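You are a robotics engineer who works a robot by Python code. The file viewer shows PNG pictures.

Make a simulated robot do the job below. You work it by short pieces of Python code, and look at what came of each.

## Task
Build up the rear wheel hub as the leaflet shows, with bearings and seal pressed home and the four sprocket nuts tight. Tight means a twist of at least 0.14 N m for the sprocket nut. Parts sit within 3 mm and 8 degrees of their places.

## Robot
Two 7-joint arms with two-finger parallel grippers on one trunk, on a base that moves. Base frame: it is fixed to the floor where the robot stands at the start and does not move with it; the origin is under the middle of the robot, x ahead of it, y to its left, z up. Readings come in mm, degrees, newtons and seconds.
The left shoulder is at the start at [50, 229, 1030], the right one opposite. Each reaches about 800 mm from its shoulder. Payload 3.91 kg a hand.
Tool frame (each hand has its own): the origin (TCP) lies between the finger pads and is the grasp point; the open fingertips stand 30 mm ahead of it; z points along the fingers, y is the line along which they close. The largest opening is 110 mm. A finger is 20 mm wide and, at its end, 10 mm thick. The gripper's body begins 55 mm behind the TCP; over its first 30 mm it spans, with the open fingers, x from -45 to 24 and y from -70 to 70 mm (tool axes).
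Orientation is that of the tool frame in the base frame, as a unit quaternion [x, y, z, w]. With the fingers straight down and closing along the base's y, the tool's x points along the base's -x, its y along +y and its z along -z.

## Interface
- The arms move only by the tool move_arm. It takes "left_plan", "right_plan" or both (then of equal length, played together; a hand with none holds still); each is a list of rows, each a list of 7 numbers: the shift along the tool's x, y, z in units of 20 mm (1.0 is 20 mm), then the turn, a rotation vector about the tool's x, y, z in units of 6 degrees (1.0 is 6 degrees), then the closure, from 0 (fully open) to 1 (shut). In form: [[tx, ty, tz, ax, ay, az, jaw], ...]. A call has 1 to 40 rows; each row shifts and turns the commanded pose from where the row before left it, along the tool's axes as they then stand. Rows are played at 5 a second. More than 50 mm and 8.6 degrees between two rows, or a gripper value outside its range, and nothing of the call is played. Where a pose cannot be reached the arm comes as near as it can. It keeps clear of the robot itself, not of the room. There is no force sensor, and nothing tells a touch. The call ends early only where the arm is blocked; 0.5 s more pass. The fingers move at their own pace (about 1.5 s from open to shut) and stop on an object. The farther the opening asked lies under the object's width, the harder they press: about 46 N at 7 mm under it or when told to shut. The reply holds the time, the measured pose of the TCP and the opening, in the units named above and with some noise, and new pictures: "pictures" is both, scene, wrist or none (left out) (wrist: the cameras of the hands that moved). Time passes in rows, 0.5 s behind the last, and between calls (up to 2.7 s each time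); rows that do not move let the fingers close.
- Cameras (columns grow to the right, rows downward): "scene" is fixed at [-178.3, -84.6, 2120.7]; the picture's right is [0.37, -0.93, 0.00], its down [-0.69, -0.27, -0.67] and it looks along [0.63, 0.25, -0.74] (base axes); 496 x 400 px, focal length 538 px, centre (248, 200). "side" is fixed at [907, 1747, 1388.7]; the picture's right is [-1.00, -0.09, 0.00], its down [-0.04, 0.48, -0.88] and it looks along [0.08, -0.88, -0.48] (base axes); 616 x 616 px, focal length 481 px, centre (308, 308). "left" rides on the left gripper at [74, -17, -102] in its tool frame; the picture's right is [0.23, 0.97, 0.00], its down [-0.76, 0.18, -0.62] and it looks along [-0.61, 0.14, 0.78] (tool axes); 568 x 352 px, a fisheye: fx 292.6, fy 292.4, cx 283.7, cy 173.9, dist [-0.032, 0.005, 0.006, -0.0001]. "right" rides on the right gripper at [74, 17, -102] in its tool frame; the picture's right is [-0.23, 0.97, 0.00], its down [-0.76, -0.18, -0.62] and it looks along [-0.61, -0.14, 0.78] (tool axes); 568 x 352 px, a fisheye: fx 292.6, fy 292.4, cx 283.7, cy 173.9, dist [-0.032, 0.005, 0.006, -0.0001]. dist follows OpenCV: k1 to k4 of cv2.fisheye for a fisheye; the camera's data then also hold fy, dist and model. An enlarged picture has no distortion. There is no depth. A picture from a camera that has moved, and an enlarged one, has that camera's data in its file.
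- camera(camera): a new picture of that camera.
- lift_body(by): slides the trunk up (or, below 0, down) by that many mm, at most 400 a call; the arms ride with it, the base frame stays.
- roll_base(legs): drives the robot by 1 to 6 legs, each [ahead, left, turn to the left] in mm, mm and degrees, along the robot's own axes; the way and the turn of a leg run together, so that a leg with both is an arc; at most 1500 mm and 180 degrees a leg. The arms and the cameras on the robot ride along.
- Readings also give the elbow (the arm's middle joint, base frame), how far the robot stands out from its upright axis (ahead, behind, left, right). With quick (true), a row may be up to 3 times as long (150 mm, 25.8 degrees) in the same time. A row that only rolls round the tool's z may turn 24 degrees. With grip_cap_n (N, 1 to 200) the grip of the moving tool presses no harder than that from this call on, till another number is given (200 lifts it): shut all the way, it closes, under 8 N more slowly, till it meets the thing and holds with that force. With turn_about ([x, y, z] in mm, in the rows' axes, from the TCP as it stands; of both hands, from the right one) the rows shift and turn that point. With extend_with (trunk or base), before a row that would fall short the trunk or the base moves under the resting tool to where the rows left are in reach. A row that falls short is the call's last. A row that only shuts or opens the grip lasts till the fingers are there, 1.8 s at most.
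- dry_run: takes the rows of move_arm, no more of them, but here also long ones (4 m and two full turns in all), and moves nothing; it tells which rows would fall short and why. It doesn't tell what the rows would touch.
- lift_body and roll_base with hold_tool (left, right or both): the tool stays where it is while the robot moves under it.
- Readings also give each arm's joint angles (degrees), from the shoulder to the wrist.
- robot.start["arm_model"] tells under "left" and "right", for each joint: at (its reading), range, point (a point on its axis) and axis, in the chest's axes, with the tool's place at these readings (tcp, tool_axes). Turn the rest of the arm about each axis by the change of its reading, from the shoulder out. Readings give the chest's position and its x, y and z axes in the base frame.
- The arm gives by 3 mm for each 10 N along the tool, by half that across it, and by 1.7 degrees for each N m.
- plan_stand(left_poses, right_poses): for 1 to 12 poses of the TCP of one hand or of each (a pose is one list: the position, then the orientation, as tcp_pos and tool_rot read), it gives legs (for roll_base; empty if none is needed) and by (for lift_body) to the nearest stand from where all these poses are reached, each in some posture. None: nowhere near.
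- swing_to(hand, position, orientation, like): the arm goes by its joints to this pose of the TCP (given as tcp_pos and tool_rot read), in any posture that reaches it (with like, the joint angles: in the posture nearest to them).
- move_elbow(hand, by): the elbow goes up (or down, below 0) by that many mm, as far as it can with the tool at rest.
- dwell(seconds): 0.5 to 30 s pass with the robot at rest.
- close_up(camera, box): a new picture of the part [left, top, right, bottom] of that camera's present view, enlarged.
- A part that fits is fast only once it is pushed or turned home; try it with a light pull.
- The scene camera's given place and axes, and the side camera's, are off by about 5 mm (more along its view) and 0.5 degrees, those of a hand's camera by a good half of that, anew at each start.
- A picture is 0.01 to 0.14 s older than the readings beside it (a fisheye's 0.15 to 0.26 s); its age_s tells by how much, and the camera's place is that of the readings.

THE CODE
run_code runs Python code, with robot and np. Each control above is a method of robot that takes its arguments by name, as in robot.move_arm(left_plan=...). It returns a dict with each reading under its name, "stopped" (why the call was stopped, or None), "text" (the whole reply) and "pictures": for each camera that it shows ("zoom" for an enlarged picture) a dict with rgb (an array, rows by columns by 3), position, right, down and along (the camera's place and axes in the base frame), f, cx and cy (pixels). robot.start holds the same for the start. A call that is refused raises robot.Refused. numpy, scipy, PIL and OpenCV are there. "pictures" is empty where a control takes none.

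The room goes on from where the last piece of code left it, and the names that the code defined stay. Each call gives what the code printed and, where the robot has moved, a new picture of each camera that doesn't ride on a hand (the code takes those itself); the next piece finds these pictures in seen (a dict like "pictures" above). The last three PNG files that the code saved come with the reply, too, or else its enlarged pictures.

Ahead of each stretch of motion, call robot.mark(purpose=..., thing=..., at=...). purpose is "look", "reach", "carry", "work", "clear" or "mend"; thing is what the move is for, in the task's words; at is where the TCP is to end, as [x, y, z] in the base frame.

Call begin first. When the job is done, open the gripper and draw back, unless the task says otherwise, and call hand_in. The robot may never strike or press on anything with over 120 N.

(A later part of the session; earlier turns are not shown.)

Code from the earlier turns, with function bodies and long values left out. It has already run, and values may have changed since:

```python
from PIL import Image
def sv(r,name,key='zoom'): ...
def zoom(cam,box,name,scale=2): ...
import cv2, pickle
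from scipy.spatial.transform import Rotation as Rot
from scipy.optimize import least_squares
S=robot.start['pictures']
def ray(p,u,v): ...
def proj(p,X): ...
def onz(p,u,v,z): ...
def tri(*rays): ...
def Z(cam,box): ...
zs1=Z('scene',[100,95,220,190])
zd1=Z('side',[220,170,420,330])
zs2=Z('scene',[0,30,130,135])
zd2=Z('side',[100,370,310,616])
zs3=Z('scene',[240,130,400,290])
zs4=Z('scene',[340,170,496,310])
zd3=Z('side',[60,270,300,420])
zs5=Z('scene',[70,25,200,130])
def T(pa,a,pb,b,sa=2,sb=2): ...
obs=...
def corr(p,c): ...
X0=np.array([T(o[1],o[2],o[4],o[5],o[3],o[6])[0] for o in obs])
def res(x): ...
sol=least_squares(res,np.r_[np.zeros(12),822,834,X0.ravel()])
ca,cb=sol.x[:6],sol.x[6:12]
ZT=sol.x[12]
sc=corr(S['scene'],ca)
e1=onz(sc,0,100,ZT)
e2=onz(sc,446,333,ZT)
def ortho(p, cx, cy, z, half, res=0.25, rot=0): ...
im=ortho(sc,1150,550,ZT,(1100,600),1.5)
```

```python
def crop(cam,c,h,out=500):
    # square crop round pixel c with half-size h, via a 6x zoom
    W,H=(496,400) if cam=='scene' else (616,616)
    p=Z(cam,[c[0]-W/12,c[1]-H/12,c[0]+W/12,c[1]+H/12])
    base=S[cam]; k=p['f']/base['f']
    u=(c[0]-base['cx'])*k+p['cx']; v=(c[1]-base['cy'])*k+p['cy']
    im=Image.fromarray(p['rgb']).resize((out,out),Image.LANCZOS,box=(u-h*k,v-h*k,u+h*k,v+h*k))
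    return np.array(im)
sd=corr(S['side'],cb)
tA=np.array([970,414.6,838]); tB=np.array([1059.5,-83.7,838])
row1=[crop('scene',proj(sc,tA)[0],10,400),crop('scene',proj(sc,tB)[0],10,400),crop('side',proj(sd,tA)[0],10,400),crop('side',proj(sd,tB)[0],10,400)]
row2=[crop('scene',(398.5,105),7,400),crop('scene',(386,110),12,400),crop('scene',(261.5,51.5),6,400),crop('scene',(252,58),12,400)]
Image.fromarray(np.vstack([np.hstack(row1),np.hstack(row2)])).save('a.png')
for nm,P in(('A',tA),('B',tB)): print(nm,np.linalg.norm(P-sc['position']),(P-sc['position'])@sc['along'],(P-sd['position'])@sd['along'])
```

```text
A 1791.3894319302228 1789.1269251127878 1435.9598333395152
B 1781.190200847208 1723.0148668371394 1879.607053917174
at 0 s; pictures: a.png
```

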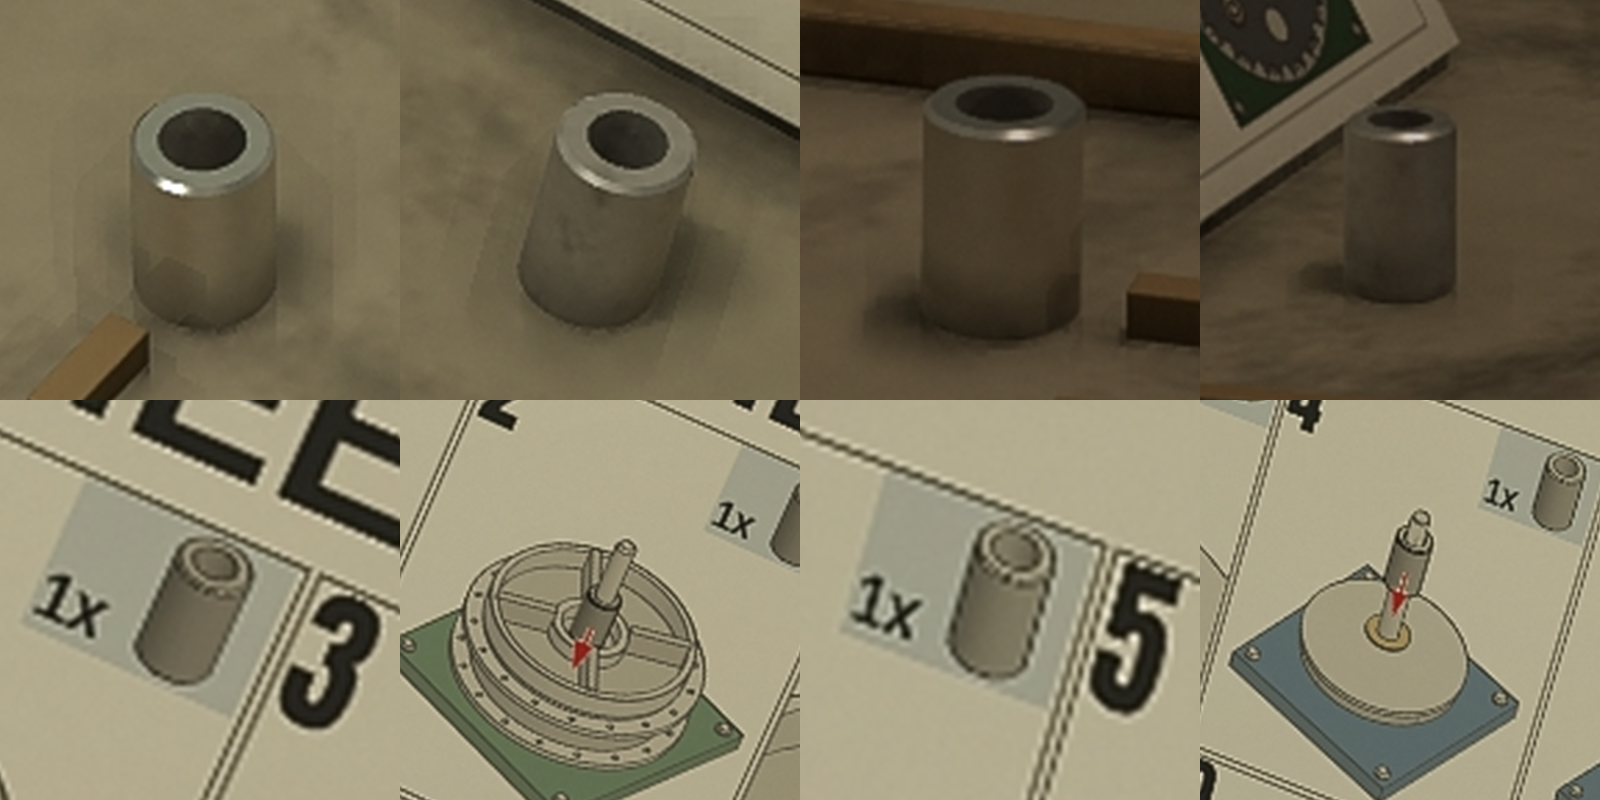

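```python
p=zoom('side',[400,60,616,460],'a.png')
zsd=corr(p,cb)
Image.fromarray(np.vstack([S['left']['rgb'],S['right']['rgb']])).resize((1136,1408),Image.LANCZOS).save('b.png')
p2=zoom('scene',[160,255,400,385],'c.png')
A12=np.radians(12.03)
nB=np.array([np.cos(A12),-np.sin(A12),0]); sB=np.array([np.sin(A12),np.cos(A12),0])
def ds(P): return np.array([P[0]*nB[0]+P[1]*nB[1],P[0]*sB[0]+P[1]*sB[1]])
def W(d,s,z=0): return d*nB+s*sB+np.array([0,0,z])
print(ds(e1),ds(e2))
```

```text
[ 713.22 1610.99] [ 713.17 -177.87]
at 0 s; pictures: a.png, b.png, c.png
```

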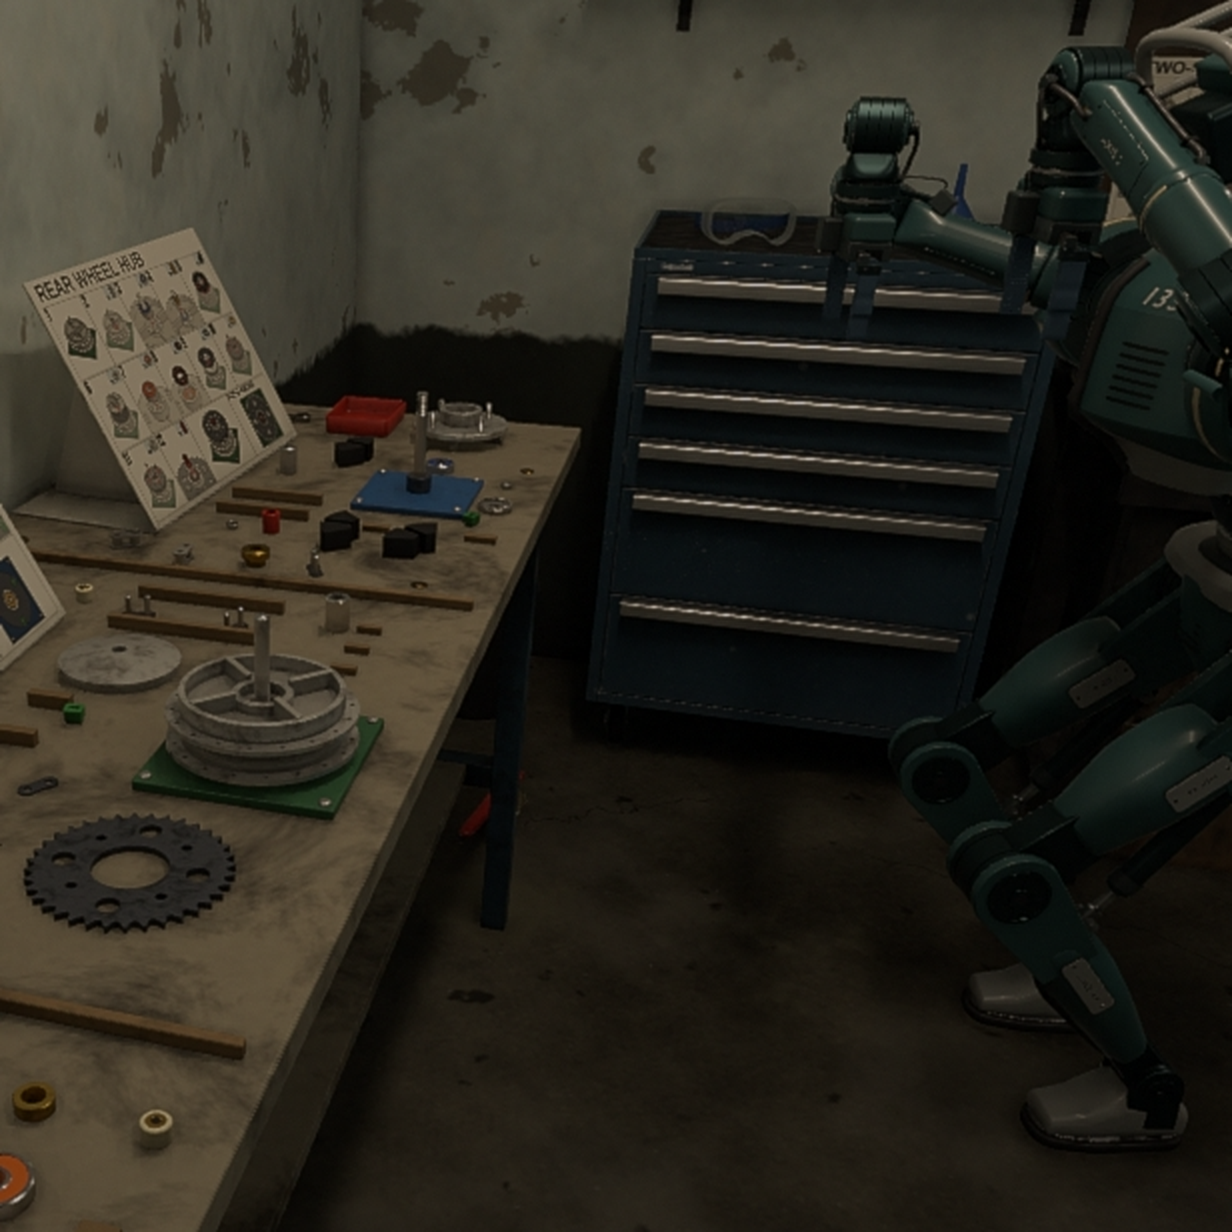

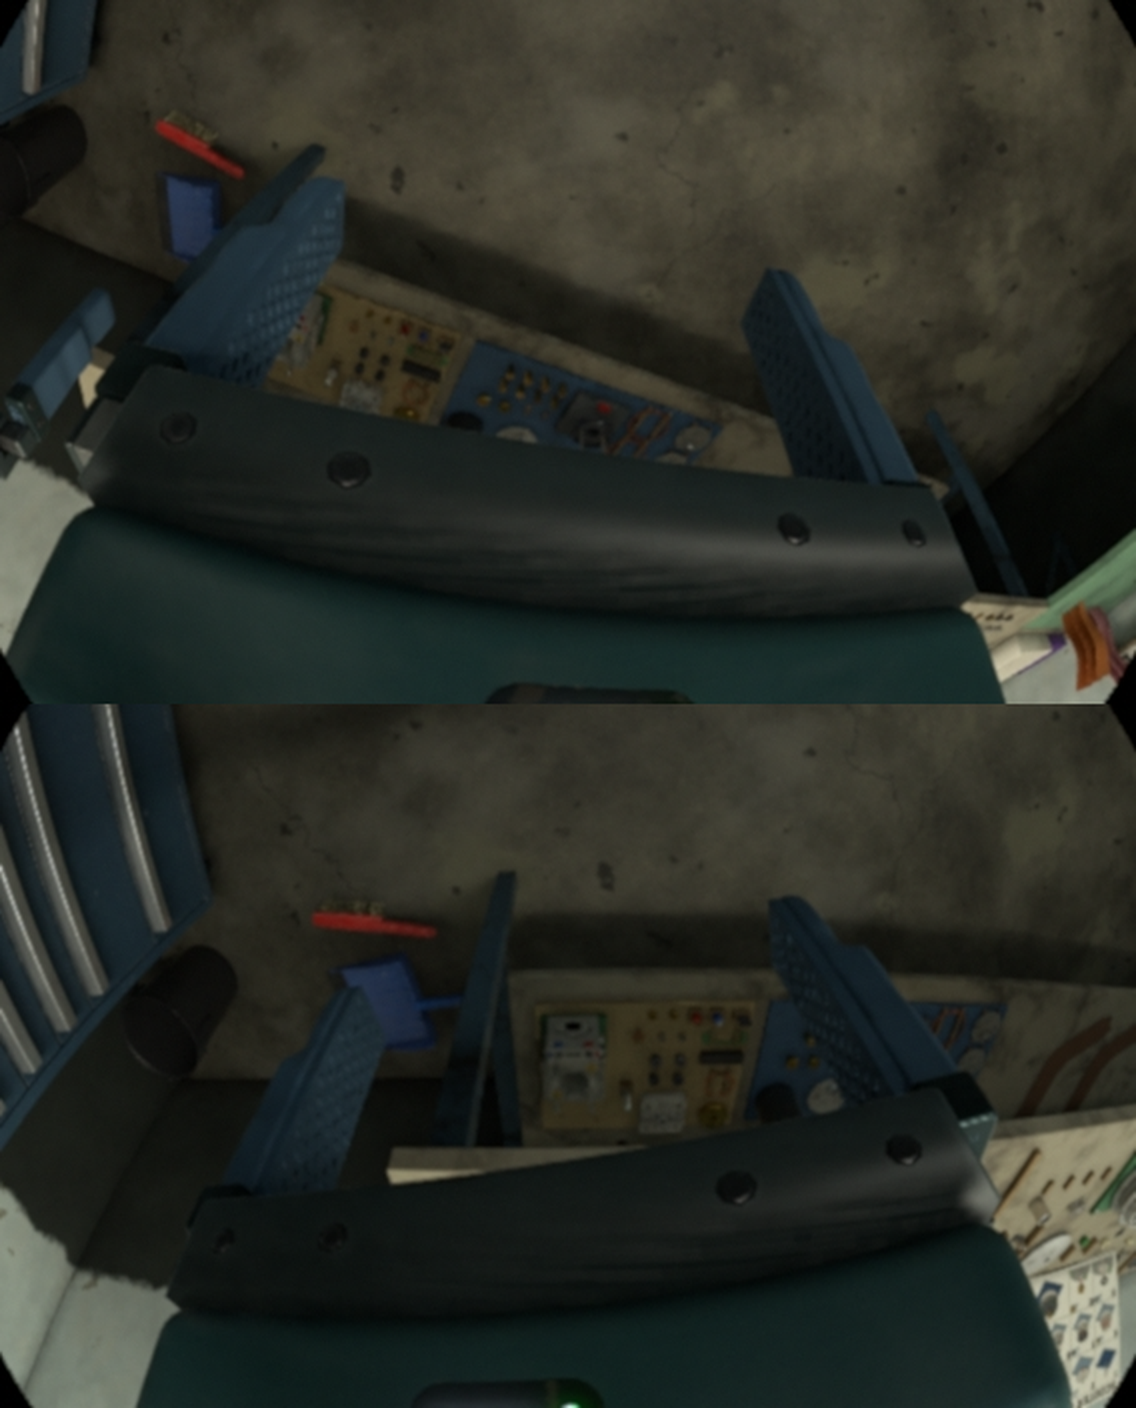

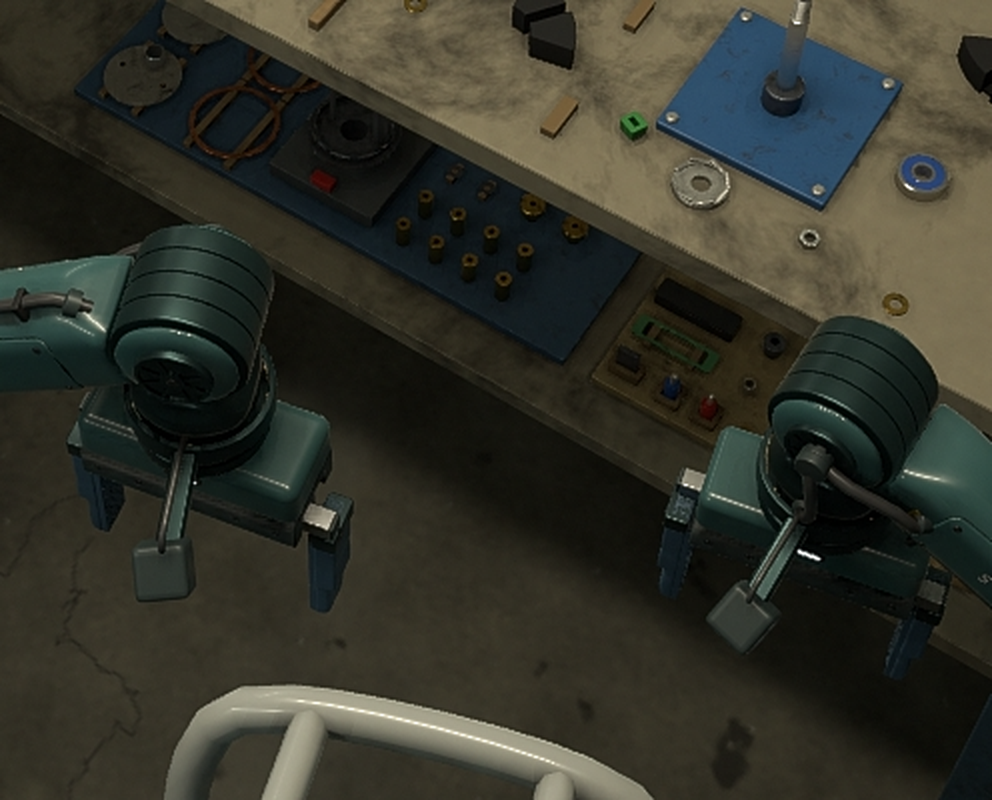

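```python
def ony(p,u,v,y):
    o,d=ray(p,u,v); return o+d*(y-o[1])/d[1]
for y in (120,170): print('L knee',ony(zsd,948/2,865/2,y),'R knee',ony(zsd,890/2,755/2,-y),'toe',ony(zsd,1022/2,1115/2,y),'chest',ony(zsd,1070/2,380/2,0))
print('leg foot',ds(onz(zsd,493/2,925/2,0)))
pl=Z('scene',[0,120,160,250]); Image.fromarray(pl['rgb']).resize((992,800)).save('b.png')
zoom('side',[530,115,616,190],'a.png')
# shelf front edge: plane from the scene camera meets ray of the right hand camera
for u,v in((520/2,(970-704)/2),(760/2,(973-704)/2),(1000/2,(980-704)/2)):
    o,d=ray(S['right'],u,v)
    o1,d1=ray(corr(p2,ca),5/2,108/2); _,d2=ray(corr(p2,ca),660/2,478/2); n=np.cross(d1,d2)
    P=o+d*((o1-o)@n)/(d@n); print('shelf',P,ds(P))
```

```text
L knee [217.75 120.   405.57] R knee [ 229.57 -120.    432.79] toe [ 38.72 120.    14.48] chest [167.61   0.   978.65]
L knee [238.92 170.   435.82] R knee [ 211.44 -170.    407.15] toe [ 65.38 170.    56.75] chest [167.61   0.   978.65]
leg foot [ 781.91 -133.51]
shelf [ 865.21 -293.38  175.48] [ 907.36 -106.61]
shelf [848.12 120.52 363.45] [804.38 294.65]
shelf [1037.13  729.41  257.33] [862.32 929.55]
at 0 s; pictures: b.png, a.png
```

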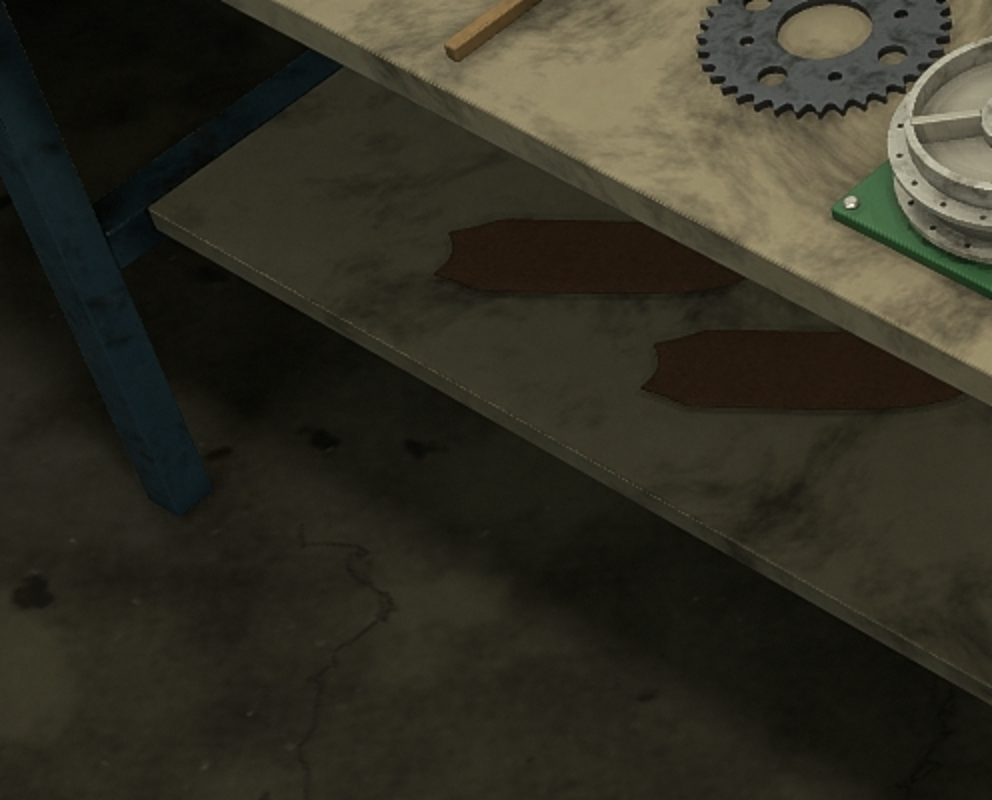

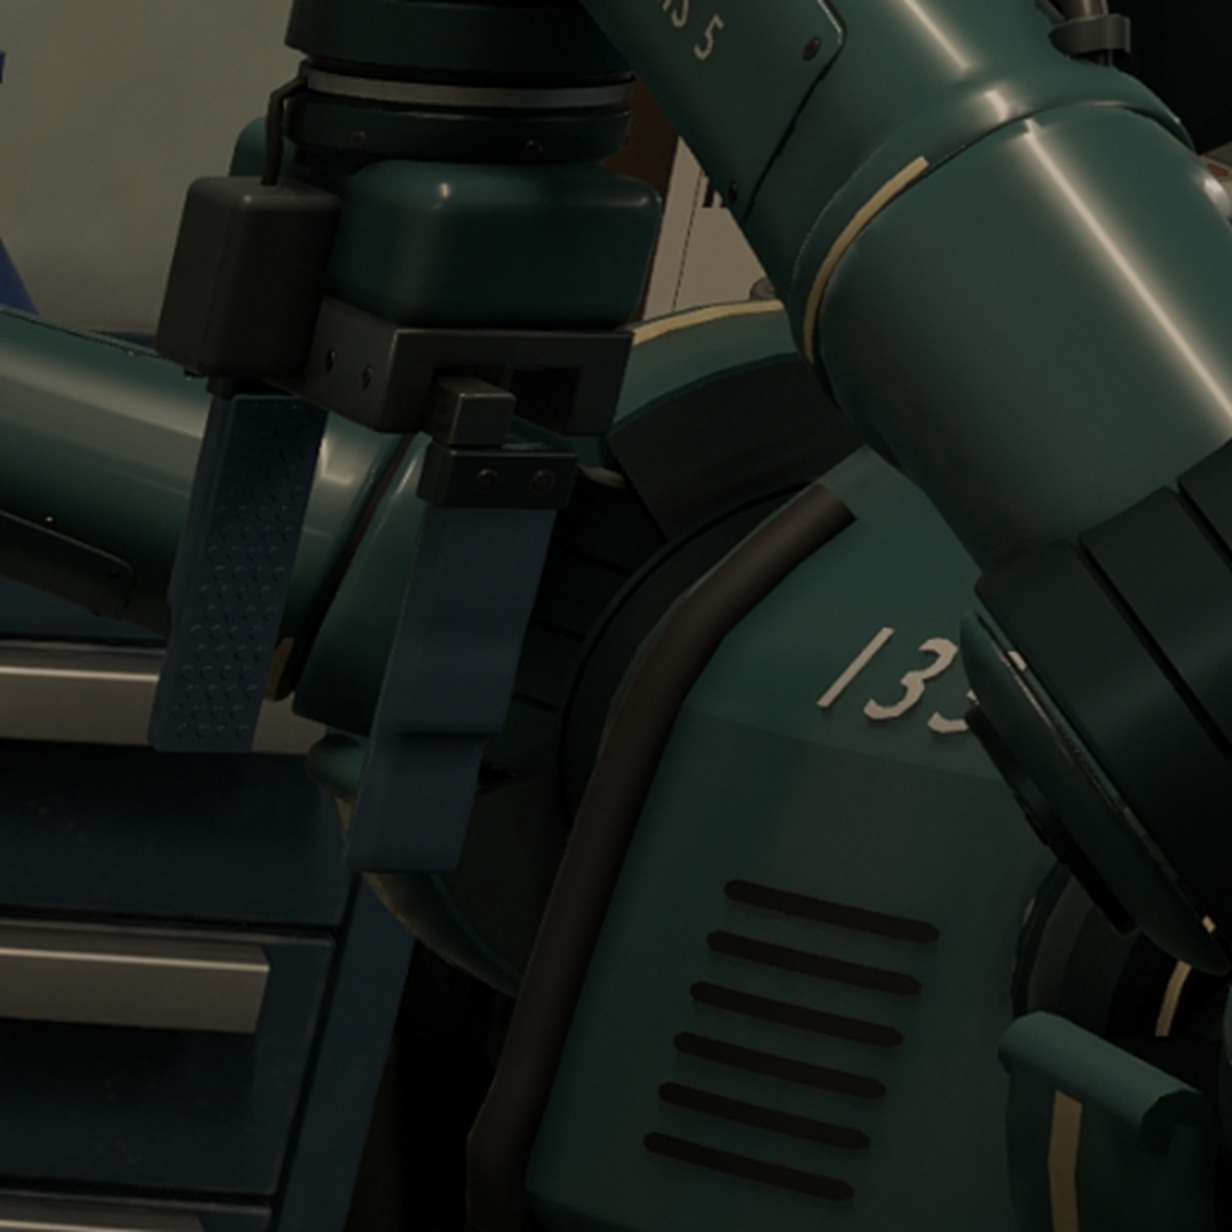

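```python
AM=robot.start['arm_model']
def fk(h,q,full=False):
    m=AM[h]; R=np.eye(3); t=np.zeros(3); pts=[];axs=[]
    for i in range(7):
        a=np.array(m['axis'][i]); a=a/np.linalg.norm(a); p=np.array(m['point'][i])
        pts.append(R@p+t); axs.append(R@a)
        Ri=Rot.from_rotvec(a*np.radians(q[i]-m['at'][i])).as_matrix()
        t=R@(p-Ri@p)+t; R=R@Ri
    P=R@np.array(m['tcp'])+t; Rt=R@np.array(m['tool_axes']).T
    return (P,Rt,np.array(pts),np.array(axs)) if full else (P,Rt)
def ik(h,P,R,q0,it=60,margin=3):
    rg=np.array(AM[h]['range']); lo=rg[:,0]+margin; hi=rg[:,1]-margin; q=np.clip(np.array(q0,float),lo,hi)
    for k in range(it):
        p,r,pts,axs=fk(h,q,True)
        e=np.r_[P-p,200*Rot.from_matrix(R@r.T).as_rotvec()]
        if np.linalg.norm(e)<0.2: break
        J=np.vstack([np.cross(axs,p-pts).T,200*axs.T]); act=np.ones(7,bool)
        for _ in range(3):
            Ja=J*act; dq=np.degrees(Ja.T@np.linalg.solve(Ja@Ja.T+100*np.eye(6),e))
            bad=((q<=lo+1e-6)&(dq<0))|((q>=hi-1e-6)&(dq>0))
            if not bad.any(): break
            act&=~bad
        m=np.abs(dq).max()
        if m>15: dq*=15/m
        q=np.clip(q+dq,lo,hi)
    return q,np.linalg.norm(e)
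def Rz(a): return Rot.from_euler('z',a,degrees=True).as_matrix()
R0=np.diag([-1.,1,-1])
def Rdown(yaw,tilt=0):
    # yaw: direction (base frame) in which the hand camera looks; tilt>0: fingers point out that way
    return Rz(yaw)@Rot.from_euler('y',-tilt,degrees=True).as_matrix()@R0
HD=-12.03
def tochest(P,R,stand):
    d,s,z=stand[:3]; hd=stand[3] if len(stand)>3 else HD
    C=Rz(hd); return C.T@(P-W(d,s,z)),C.T@R
parts={}
def at(cam_p,c,u,v,h,s=1): return onz(corr(cam_p,c),u/s,v/s,ZT+h)
parts['hub']=np.array([1015.8,685.7,944]); parts['tube']=np.array([1059.5,-83.7,853.3]); parts['blue']=np.array([866.8,-106.5,832])
parts['brass']=np.array([1169.6,1090,839.2]); parts['orange']=np.array([1107.3,1183.6,831.5]); parts['spr']=np.array([1092.2,866.9,825])
parts['red']=np.array([1060.4,141.5,844.4])
parts['w1']=np.array([1166,1261.8,821]);parts['w2']=np.array([1405.4,923.4,821]);parts['w3']=np.array([891,292.1,821]);parts['w4']=np.array([756.2,-114.5,821])
parts['n1']=np.array([1119.3,1246.4,826]);parts['n3']=at(zs3,ca,267,112,7);parts['n4']=at(zs3,ca,338,335,7)
zs6=Z('scene',[180,95,320,215]); parts['n2']=at(zs6,ca,789,160,7,2)
parts['seal']=at(zd3,cb,151,555,7,2); parts['carrier']=at(zs4,ca,316,265,40)
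parts['D1']=at(zs3,ca,216,160,24);parts['D2']=at(zs3,ca,178,200,24);parts['D3']=at(zs3,ca,454,233,24);parts['D4']=at(zs2,ca,832,392,24,2)
for k,v in parts.items(): print(k,v,ds(v))
for nm,(u,v) in {'leaf BL':(517,522),'leaf BR':(910,177),'leaf back':(165,465)}.items(): print(nm,ds(at(zd3,cb,u,v,0,2)))
print('leaf TL',[ (X,ds(X),e) for X,e in [tri(ray(sc,197.5,14.3),ray(sd,82,208))]], 'TR',[ (X,ds(X),e) for X,e in [tri(ray(sc,289,49),ray(sd,188,170))]])
print('hubleaf TL',[ (X,ds(X),e) for X,e in [tri(ray(sc,361.8,74.7),ray(sd,224,150))]], 'TR',[ (X,ds(X),e) for X,e in [tri(ray(sc,483,128),ray(sd,278,134))]], ds(onz(sc,325,158,ZT)),ds(onz(sc,438,215,ZT)))
```

```text
hub [1015.8  685.7  944. ] [850.58 882.36]
tube [1059.5  -83.7  853.3] [1053.68  138.96]
blue [ 866.8 -106.5  832. ] [869.96  76.5 ]
brass [1169.6 1090.   839.2] [ 916.73 1309.83]
orange [1107.3 1183.6  831.5] [ 836.29 1388.39]
spr [1092.2  866.9  825. ] [ 887.53 1075.5 ]
red [1060.4  141.5  844.4] [1007.62  359.41]
w1 [1166.  1261.8  821. ] [ 877.4  1477.11]
w2 [1405.4  923.4  821. ] [1182.08 1196.04]
w3 [891.  292.1 821. ] [810.55 471.39]
w4 [ 756.2 -114.5  821. ] [763.46  45.62]
n1 [1119.3 1246.4  826. ] [ 834.94 1452.32]
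n3 [1105.83  131.87  825.99] [1054.06  359.46]
n4 [784.38 -46.13 825.99] [776.77 118.37]
n2 [1340.92  329.22  825.99] [1242.86  601.47]
seal [1476.54  868.17  825.99] [1263.16 1156.85]
carrier [ 845.4  -249.94  858.99] [878.93 -68.25]
D1 [980.97 165.96 842.99] [924.83 366.77]
D2 [898.28 189.73 842.99] [839.01 372.79]
D3 [ 973.21 -141.77  842.99] [981.38  64.18]
D4 [1268.   1075.93  842.99] [1015.91 1316.58]
leaf BL [1133.05 1074.62]
leaf BR [1131.4   649.43]
leaf back [1321.11 1077.19]
leaf TL [(array([1482.54,  773.35, 1084.24]), array([1288.8 , 1065.37]), [1.25, 1.25])] TR [(array([1374.83,  377.77, 1086.52]), array([1265.9 ,  656.02]), [4.98, 4.98])]
hubleaf TL [(array([1329.97,  111.13, 1089.11]), array([1277.6 ,  385.89]), [2.15, 2.15])] TR [(array([1205.01, -282.1 , 1084.91]), array([1237.35,  -24.76]), [0.42, 0.42])] [1128.43  408.39] [1097.12  -12.87]
at 0 s; pictures: 037_zoom.png
```

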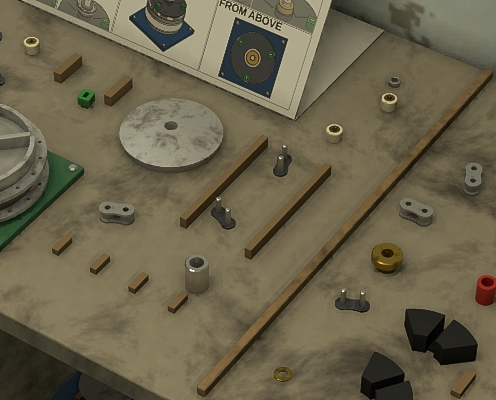

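```python
rs=[robot.camera(camera='right') for i in range(12)]
print(rs[0].keys()); print(rs[0]['text'])
print(np.array([r['pictures']['right']['position'] for r in rs]).std(0))
print(np.array([r['pictures']['right']['along'] for r in rs]).std(0)*57)
with np.printoptions(precision=5): print({k:v for k,v in rs[0]['pictures']['right'].items() if k!='rgb'})
r=robot.close_up(camera='right',box=[130,60,470,270]); print(r['text']); p=r['pictures']['zoom']
with np.printoptions(precision=5): print({k:v for k,v in p.items() if k!='rgb'},p['rgb'].shape)
Image.fromarray(p['rgb']).resize((1136,704),Image.LANCZOS).save('a.png')
q=[0,1,0,0]
for nm in('seal','n2','hub','tube'):
    P=parts[nm].copy(); P[2]+=25
    for h in('left','right'):
        try:
            r=robot.plan_stand(**{h+'_poses':[list(P)+list(Rot.from_matrix(Rdown(HD)).as_quat())]}); print(nm,h,r['text'])
        except Exception as e: print(nm,h,e)
```

```text
dict_keys(['stopped', 'text', 'taken', 'pictures'])
taken
[0. 0. 0.]
[0. 0. 0.]
{'position': array([ 332.1,  -75.4, 1140.8]), 'right': array([ 0.2277,  0.9737, -0.0001]), 'down': array([ 0.7616, -0.1781,  0.6231]), 'along': array([ 0.6067, -0.142 , -0.7821]), 'f': 292.6, 'cx': 283.7, 'cy': 173.9, 'fy': 292.4, 'dist': array([-0.032 ,  0.005 ,  0.006 , -0.0001]), 'model': 'fisheye', 'age_s': 0.217}
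1.35 times; it has an f, cx and cy of its own
{'position': array([ 332.1,  -75.4, 1140.8]), 'right': array([ 0.2277,  0.9737, -0.0001]), 'down': array([ 0.7616, -0.1781,  0.6231]), 'along': array([ 0.6067, -0.142 , -0.7821]), 'f': 396.0, 'cx': 247.9, 'cy': 300.9, 'age_s': 0.217} (568, 568, 3)
seal left legs: [[750.0, 975.0, 0.0], [0.0, 0.0, -90.0]]
by: -100.0
seal right legs: [[750.0, 1050.0, 0.0], [0.0, 0.0, 60.0]]
by: 0.0
n2 left legs: [[600.0, 375.0, 0.0], [0.0, 0.0, -60.0]]
by: 0.0
n2 right legs: [[600.0, 375.0, 0.0], [0.0, 0.0, 60.0]]
by: 0.0
hub left legs: [[525.0, 300.0, 0.0]]
by: 0.0
hub right legs: [[600.0, 600.0, 0.0]]
by: 100.0
tube left legs: [[450.0, -75.0, 0.0], [0.0, 0.0, -30.0]]
by: 0.0
tube right legs: [[525.0, 150.0, 0.0]]
by: 0.0
at 0 s; pictures: scene, side, a.png
```

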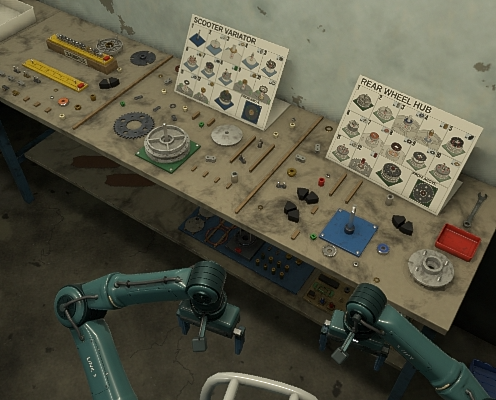

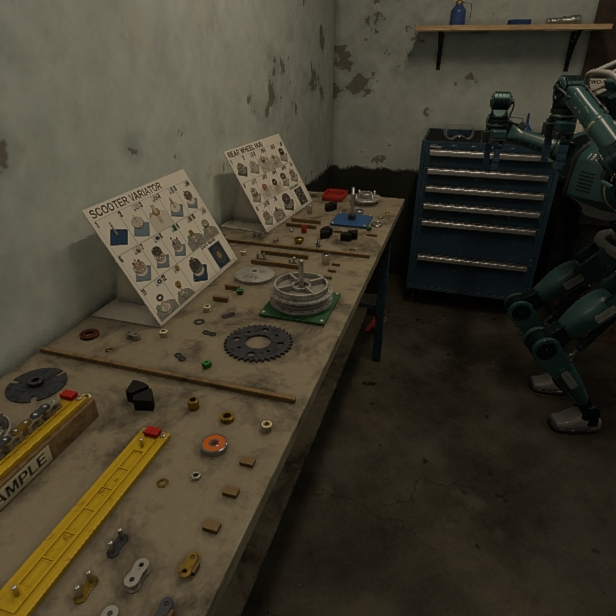

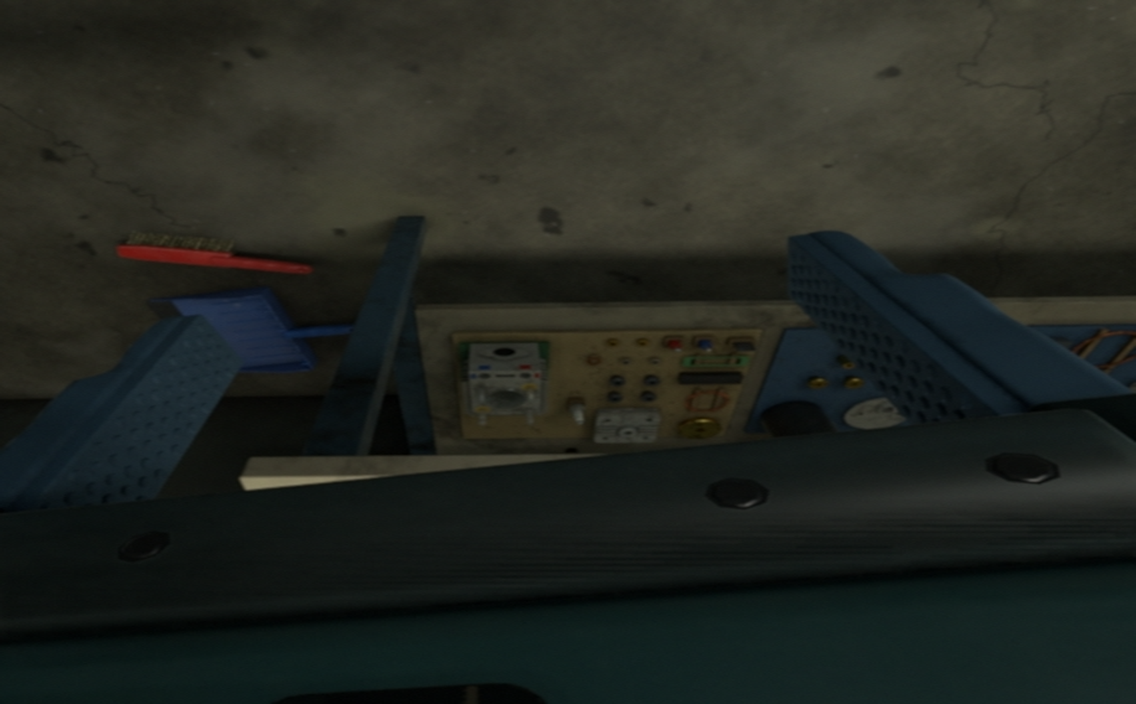

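```python
print('cabinet',onz(zsd,590/2,700/2,80),onz(zsd,965/2,738/2,80))
ST=robot.start
def test(h,P,R,stand,q0=None):
    p,r=tochest(np.array(P,float),R,stand)
    q,e=ik(h,p,r,q0 if q0 is not None else AM[h]['at'],it=120)
    return np.round(q),round(e,1)
for zc in (1030,1130,1200):
    print('trunk',zc)
    st=(480,130,zc)
    print(' tube L',test('left',parts['tube']+[0,0,20],Rdown(HD),st),' blue R',test('right',parts['blue']+[0,0,20],Rdown(HD),st))
    st=(480,860,zc)
    for z in (920,1030):
        print(' hub',z,test('left',[1016,686,z],Rdown(HD),st),test('right',[1016,686,z],Rdown(HD),st))
```

```text
cabinet [ 521.23 -997.69   80.  ] [-183.03 -892.66   80.  ]
trunk 1030
 tube L (array([ 95.,   2., -92.,  50.,  95., -92.,  48.]), np.float64(0.0))  blue R (array([ 86.,  26., -83., 110., -92.,  96., -96.]), np.float64(0.1))
 hub 920 (array([104.,  21., -90., 108., 104., -90.,  87.]), np.float64(0.0)) (array([ 94.,  12., -80., 102., -83., 100., -89.]), np.float64(0.0))
 hub 1030 (array([ 115.,   19.,  -83.,   99.,  116., -100.,   84.]), np.float64(0.2)) (array([105.,   9., -72.,  93., -73., 109., -91.]), np.float64(0.0))
trunk 1130
 tube L (array([ 85.,   1., -95.,  49.,  90., -83.,  48.]), np.float64(0.1))  blue R (array([  76.,   26.,  -90.,  108., -104.,   88.,  -98.]), np.float64(0.1))
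 hub 920 (array([ 94.,  21., -98., 110.,  91., -83.,  89.]), np.float64(0.0)) (array([ 84.,  13., -88., 104., -95.,  92., -89.]), np.float64(0.0))
 hub 1030 (array([105.,  21., -90., 108., 105., -91.,  87.]), np.float64(0.0)) (array([ 95.,  12., -79., 101., -82., 100., -89.]), np.float64(0.0))
trunk 1200
 tube L (array([ 78.,  -2., -97.,  42.,  87., -77.,  45.]), np.float64(0.1))  blue R (array([  69.,   25.,  -95.,  102., -112.,   81., -100.]), np.float64(0.0))
 hub 920 (array([  86.,   20., -103.,  108.,   82.,  -78.,   89.]), np.float64(0.0)) (array([  77.,   12.,  -93.,  101., -103.,   87.,  -90.]), np.float64(0.1))
 hub 1030 (array([ 98.,  21., -95., 110.,  97., -86.,  89.]), np.float64(0.0)) (array([ 88.,  12., -85., 104., -90.,  95., -89.]), np.float64(0.1))
at 0 s; pictures: none, as the robot has not moved
```

```python
LAST=dict(robot.start); CMD={}; JAW={'left':0.,'right':0.}; LOG=[]
def meas(h,r=None):
    r=r or LAST
    return np.array(r[h+'_tcp_pos'],float),Rot.from_quat(r[h+'_tool_rot']).as_matrix()
def sync(hs=('left','right')):
    for h in hs: CMD[h]=meas(h)
def ypr(R):
    # yaw of the camera's look, and the tool's z
    return round(float(np.degrees(np.arctan2(-R[1,0],-R[0,0]))),1),np.round(np.degrees(R[:2,2]),1)
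def show(hs=('left','right')):
    r=LAST
    print('t',r['t'],'stopped',r['stopped'],'base',r['robot x, y, heading'],'ds',ds(r['robot x, y, heading']),'chest',r['chest position'])
    for h in hs:
        P,R=meas(h); print(' ',h,P,ypr(R),'open',r[h+'_opening'],'q',r[h+'_joint angles'],'meas-cmd',P-CMD[h][0] if h in CMD else '')
def upd(r):
    global LAST; LAST=r; LOG.append({k:v for k,v in r.items() if k!='pictures'}); return r
def leg_to(d,s,hd=None,frm=None):
    hd=HD if hd is None else hd
    x,y,h0=frm or LAST['robot x, y, heading']; T_=W(d,s)[:2]-[x,y]; b=Rz(-h0)[:2,:2]@T_; th=np.radians(hd-h0)
    if abs(th)>1e-3:
        V=np.array([[np.sin(th),-(1-np.cos(th))],[1-np.cos(th),np.sin(th)]])/th; b=np.linalg.solve(V,b)
    return [float(b[0]),float(b[1]),float(hd-h0)]
def roll(d,s,hd=None,**k):
    r=upd(robot.roll_base(legs=[leg_to(d,s,hd)],**k)); sync(); show(); return r
robot.mark(purpose='reach',thing='spacer tube and blue bearing',at=[1059,-84,875])
upd(robot.lift_body(by=100)); sync(); show()
r=roll(480,130); print(r['text'])
```

```text
t 1.8 stopped None base [0.1, -0.8, 0.1] ds [ 0.26 -0.76] chest [1.2, 0.4, 1130.9]
  left [ 300.9  184.9 1203.1] (-0.0, array([-0.1, -0.1])) open 110.1 q [121.5, 47.3, -72.2, 114.2, 129.9, -115.1, 79.8] meas-cmd [0. 0. 0.]
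  right [ 407.7  -92.9 1138.4] (-0.1, array([0., 0.])) open 109.9 q [102.8, 27.1, -69.1, 98.3, -73.5, 114.1, -103.0] meas-cmd [0. 0. 0.]
t 4.8 stopped None base [501.3, 25.7, -12.1] ds [484.93 129.62] chest [500.0, 25.4, 1131.3]
  left [ 830.9  143.4 1202.8] (-12.2, array([-0. , -0.1])) open 110.1 q [121.5, 47.3, -72.2, 114.2, 129.9, -115.1, 79.8] meas-cmd [0. 0. 0.]
  right [ 878.  -150.6 1138.2] (-12.3, array([0., 0.])) open 109.9 q [102.8, 27.0, -69.1, 98.2, -73.5, 114.2, -103.1] meas-cmd [0. 0. 0.]
t: 4.8
left_tcp_pos: [830.9, 143.4, 1202.8]
left_tool_rot: [0.106, 0.994, -0.001, 0.0]
left_opening: 110.1
left_joint angles: [121.5, 47.3, -72.2, 114.2, 129.9, -115.1, 79.8]
left_elbow: [826.9, 409.0, 1252.3]
right_tcp_pos: [878.0, -150.6, 1138.2]
right_tool_rot: [0.107, 0.994, 0.0, 0.0]
right_opening: 109.9
right_joint angles: [102.8, 27.0, -69.1, 98.2, -73.5, 114.2, -103.1]
right_elbow: [745.8, -386.7, 1200.8]
trunk travel left (down, up): [-351.0, 152.0]
robot x, y, heading: [501.3, 25.7, -12.1]
stands out: [451.0, 295.0, 510.0, 420.0]
chest position: [500.0, 25.4, 1131.3]
chest axes: [[0.9775, -0.2107, 0.0006], [0.2107, 0.9775, -0.0002], [-0.0005, 0.0003, 1.0]]
at 5 s; pictures: scene, side
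```

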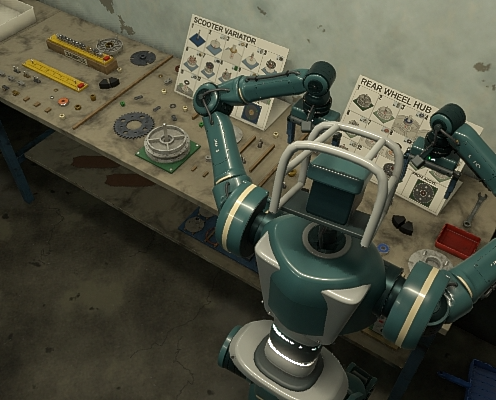

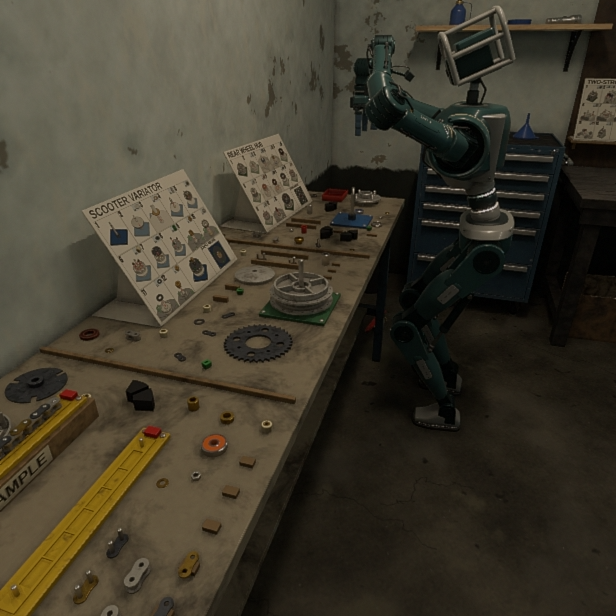

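```python
from scipy.spatial.transform import Slerp
from scipy.interpolate import PchipInterpolator
def jw(op): return float(np.clip(1-op/110.,0,1))
def path(h,wps,v=42.,w=7.5,n=None,ease=True):
    """wps: list of (P,R or None,opening or None); gives poses along a smooth way"""
    P0,R0_=CMD[h]; Ps=[P0];Rs=[R0_];Js=[JAW[h]]
    for P,R,op in wps:
        Ps.append(np.array(Ps[-1] if P is None else P,float));Rs.append(Rs[-1] if R is None else R);Js.append(Js[-1] if op is None else jw(op))
    L=[0]
    for i in range(1,len(Ps)):
        L.append(L[-1]+max(np.linalg.norm(Ps[i]-Ps[i-1])/v,np.degrees(Rot.from_matrix(Rs[i-1].T@Rs[i]).magnitude())/w,1e-3))
    L=np.array(L); f=PchipInterpolator(L,np.array(Ps)) if len(Ps)>2 else (lambda t:Ps[0]+np.outer(t/L[-1],Ps[1]-Ps[0]))
    sl=Slerp(L,Rot.from_matrix(np.array(Rs)))
    N=n or max(1,int(np.ceil(L[-1]*(1.15 if ease else 1))))
    while True:
        u=np.arange(1,N+1)/N
        if ease: u=u-0.5*np.sin(2*np.pi*u)/(2*np.pi)*(0.6)
        t=np.clip(u*L[-1],0,L[-1]); out=list(zip(f(t),sl(t).as_matrix(),np.interp(t,L,Js)))
        rows=torows(h,out)
        a=np.array(rows)
        if np.linalg.norm(a[:,:3],axis=1).max()*20<49 and np.linalg.norm(a[:,3:6],axis=1).max()*6<8.5: return out
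        N+=1
def torows(h,poses):
    P,R=CMD[h]; rows=[]
    for p,r,j in poses:
        rows.append([float(x) for x in np.r_[R.T@(p-P)/20,np.degrees(Rot.from_matrix(R.T@r).as_rotvec())/6,np.clip(j,0,1)]]); P,R=p,r
    return rows
def play(plans,dry=False,quiet=False,**k):
    n=max(len(v) for v in plans.values())
    plans={h:list(v)+[v[-1]]*(n-len(v)) for h,v in plans.items()}
    if dry:
        r=robot.dry_run(**{h+'_plan':torows(h,v)[:40] for h,v in plans.items()}); print(r['text']); return r
    for i in range(0,n,40):
        r=upd(robot.move_arm(**{h+'_plan':torows(h,v[i:i+40]) for h,v in plans.items()},**k))
        for h,v in plans.items(): e=v[i:i+40][-1]; CMD[h]=(np.array(e[0]),np.array(e[1])); JAW[h]=float(e[2])
        if r['stopped']: print('STOPPED',r['text']); break
    if not quiet: show(tuple(plans))
    return r
def go(dry=False,v=42.,w=7.5,kw={},**hw):
    pl={h:path(h,x,v,w) for h,x in hw.items()}
    n=max(len(x) for x in pl.values()); pl={h:path(h,x,v,w,n=n) for h,x in hw.items()}
    return play(pl,dry,**kw)
def grip(h,op,**k): 
    P,R=CMD[h]; return play({h:[(P,R,jw(op))]},**k)
SHOTS=[]
def shot(h,tag='',box=None):
    p=(robot.camera(camera=h)['pictures'][h] if box is None else Z(h,box)); p=dict(p)
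    p.update(hand=h,tag=tag,tcp=meas(h),cmd=CMD[h],n=len(LOG),opening=LAST[h+'_opening']); SHOTS.append(p); return p
def save(p,name,scale=2,flip=False):
    a=p['rgb'] if isinstance(p,dict) else p
    im=Image.fromarray(a[::-1,::-1] if flip else a); im.resize((int(im.width*scale),int(im.height*scale)),Image.LANCZOS).save(name)
for h in('left','right'): shot(h,'s0'); shot(h,'s0z',[134,0,434,230])
RD=Rdown(HD)
wl=[(parts['tube']+[0,0,110],RD,50)]; wr=[(parts['blue']+[-10,-40,190],RD,64)]
go(dry=True,left=wl,right=wr)
```

```text
every row is in reach
at 5 s; pictures: scene, side, 064_zoom.png, 066_zoom.png
```

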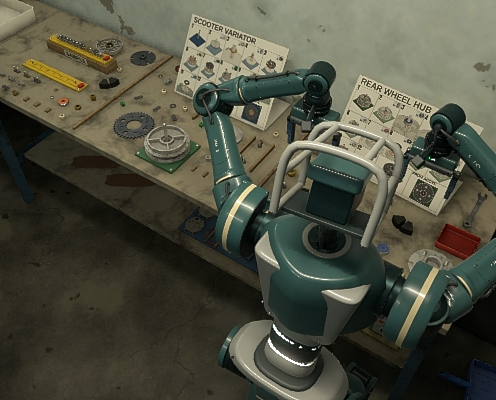

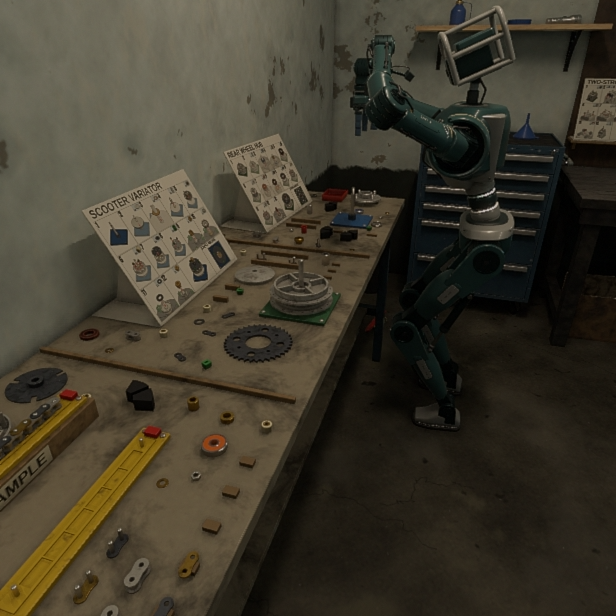

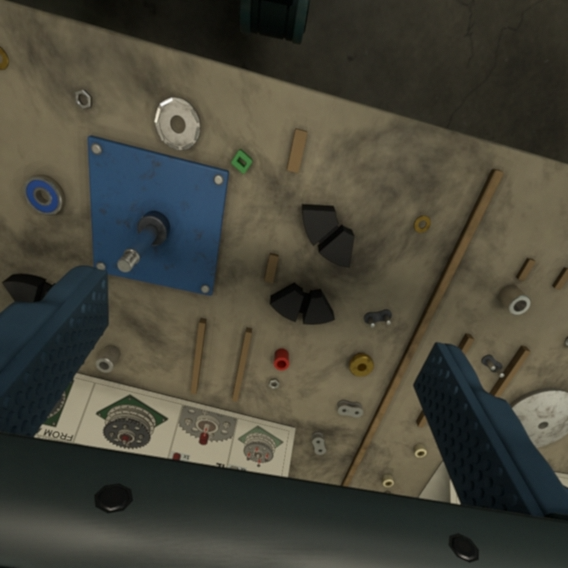

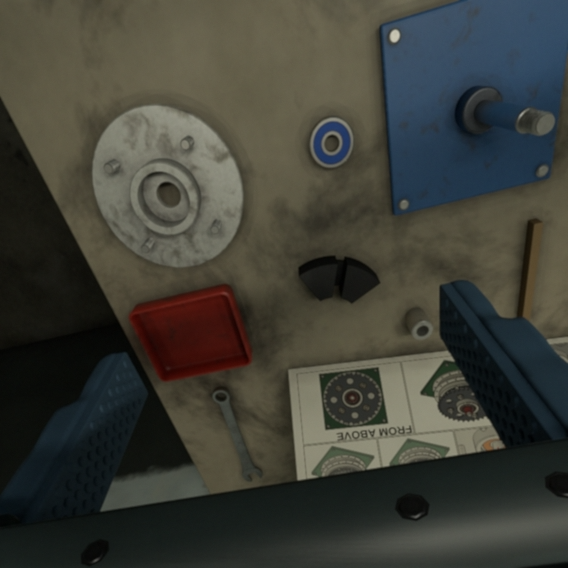

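```python
def zshot(h,P,half=50,tag=''):
    """enlarged hand-camera picture round the base-frame point P"""
    f=robot.camera(camera=h)['pictures'][h]; u,v=proj(f,P)[0]
    u=np.clip(u,half,568-half); v=np.clip(v,half,352-half)
    return shot(h,tag,[float(u-half),float(v-half),float(u+half),float(v+half)])
for h in('left','right'):
    zshot(h,parts['blue'],60,'s0b'); zshot(h,parts['tube'],60,'s0t')
robot.mark(purpose='reach',thing='spacer tube (left), blue bearing (right)',at=list(map(float,parts['tube']+[0,0,20])))
go(left=wl,right=wr)
pl=shot('left','s1z',[134,0,434,230]); pr=shot('right','s1z',[134,0,434,230])
a=zshot('left',parts['tube'],60,'s1t'); b=zshot('right',parts['blue'],60,'s1b')
save(np.vstack([np.hstack([pl['rgb'],pr['rgb']]),np.hstack([a['rgb'],b['rgb']])]),'a.png',1)
```

```text
t 7.6 stopped None base [501.7, 25.7, -12.1] ds [485.33 129.7 ] chest [501.2, 25.6, 1130.8]
  left [1061.7  -83.2  961.8] (-12.2, array([-0. , -0.1])) open 50.0 q [96.6, 2.6, -99.1, 52.0, 100.7, -87.1, 48.7] meas-cmd [ 2.2  0.5 -1.5]
  right [ 856.  -147.2 1023.4] (-11.9, array([-0.2,  0.1])) open 63.9 q [100.3, 33.7, -86.1, 113.0, -78.0, 95.3, -100.1] meas-cmd [-0.8 -0.7  1.4]
at 8 s; pictures: scene, side, a.png
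```

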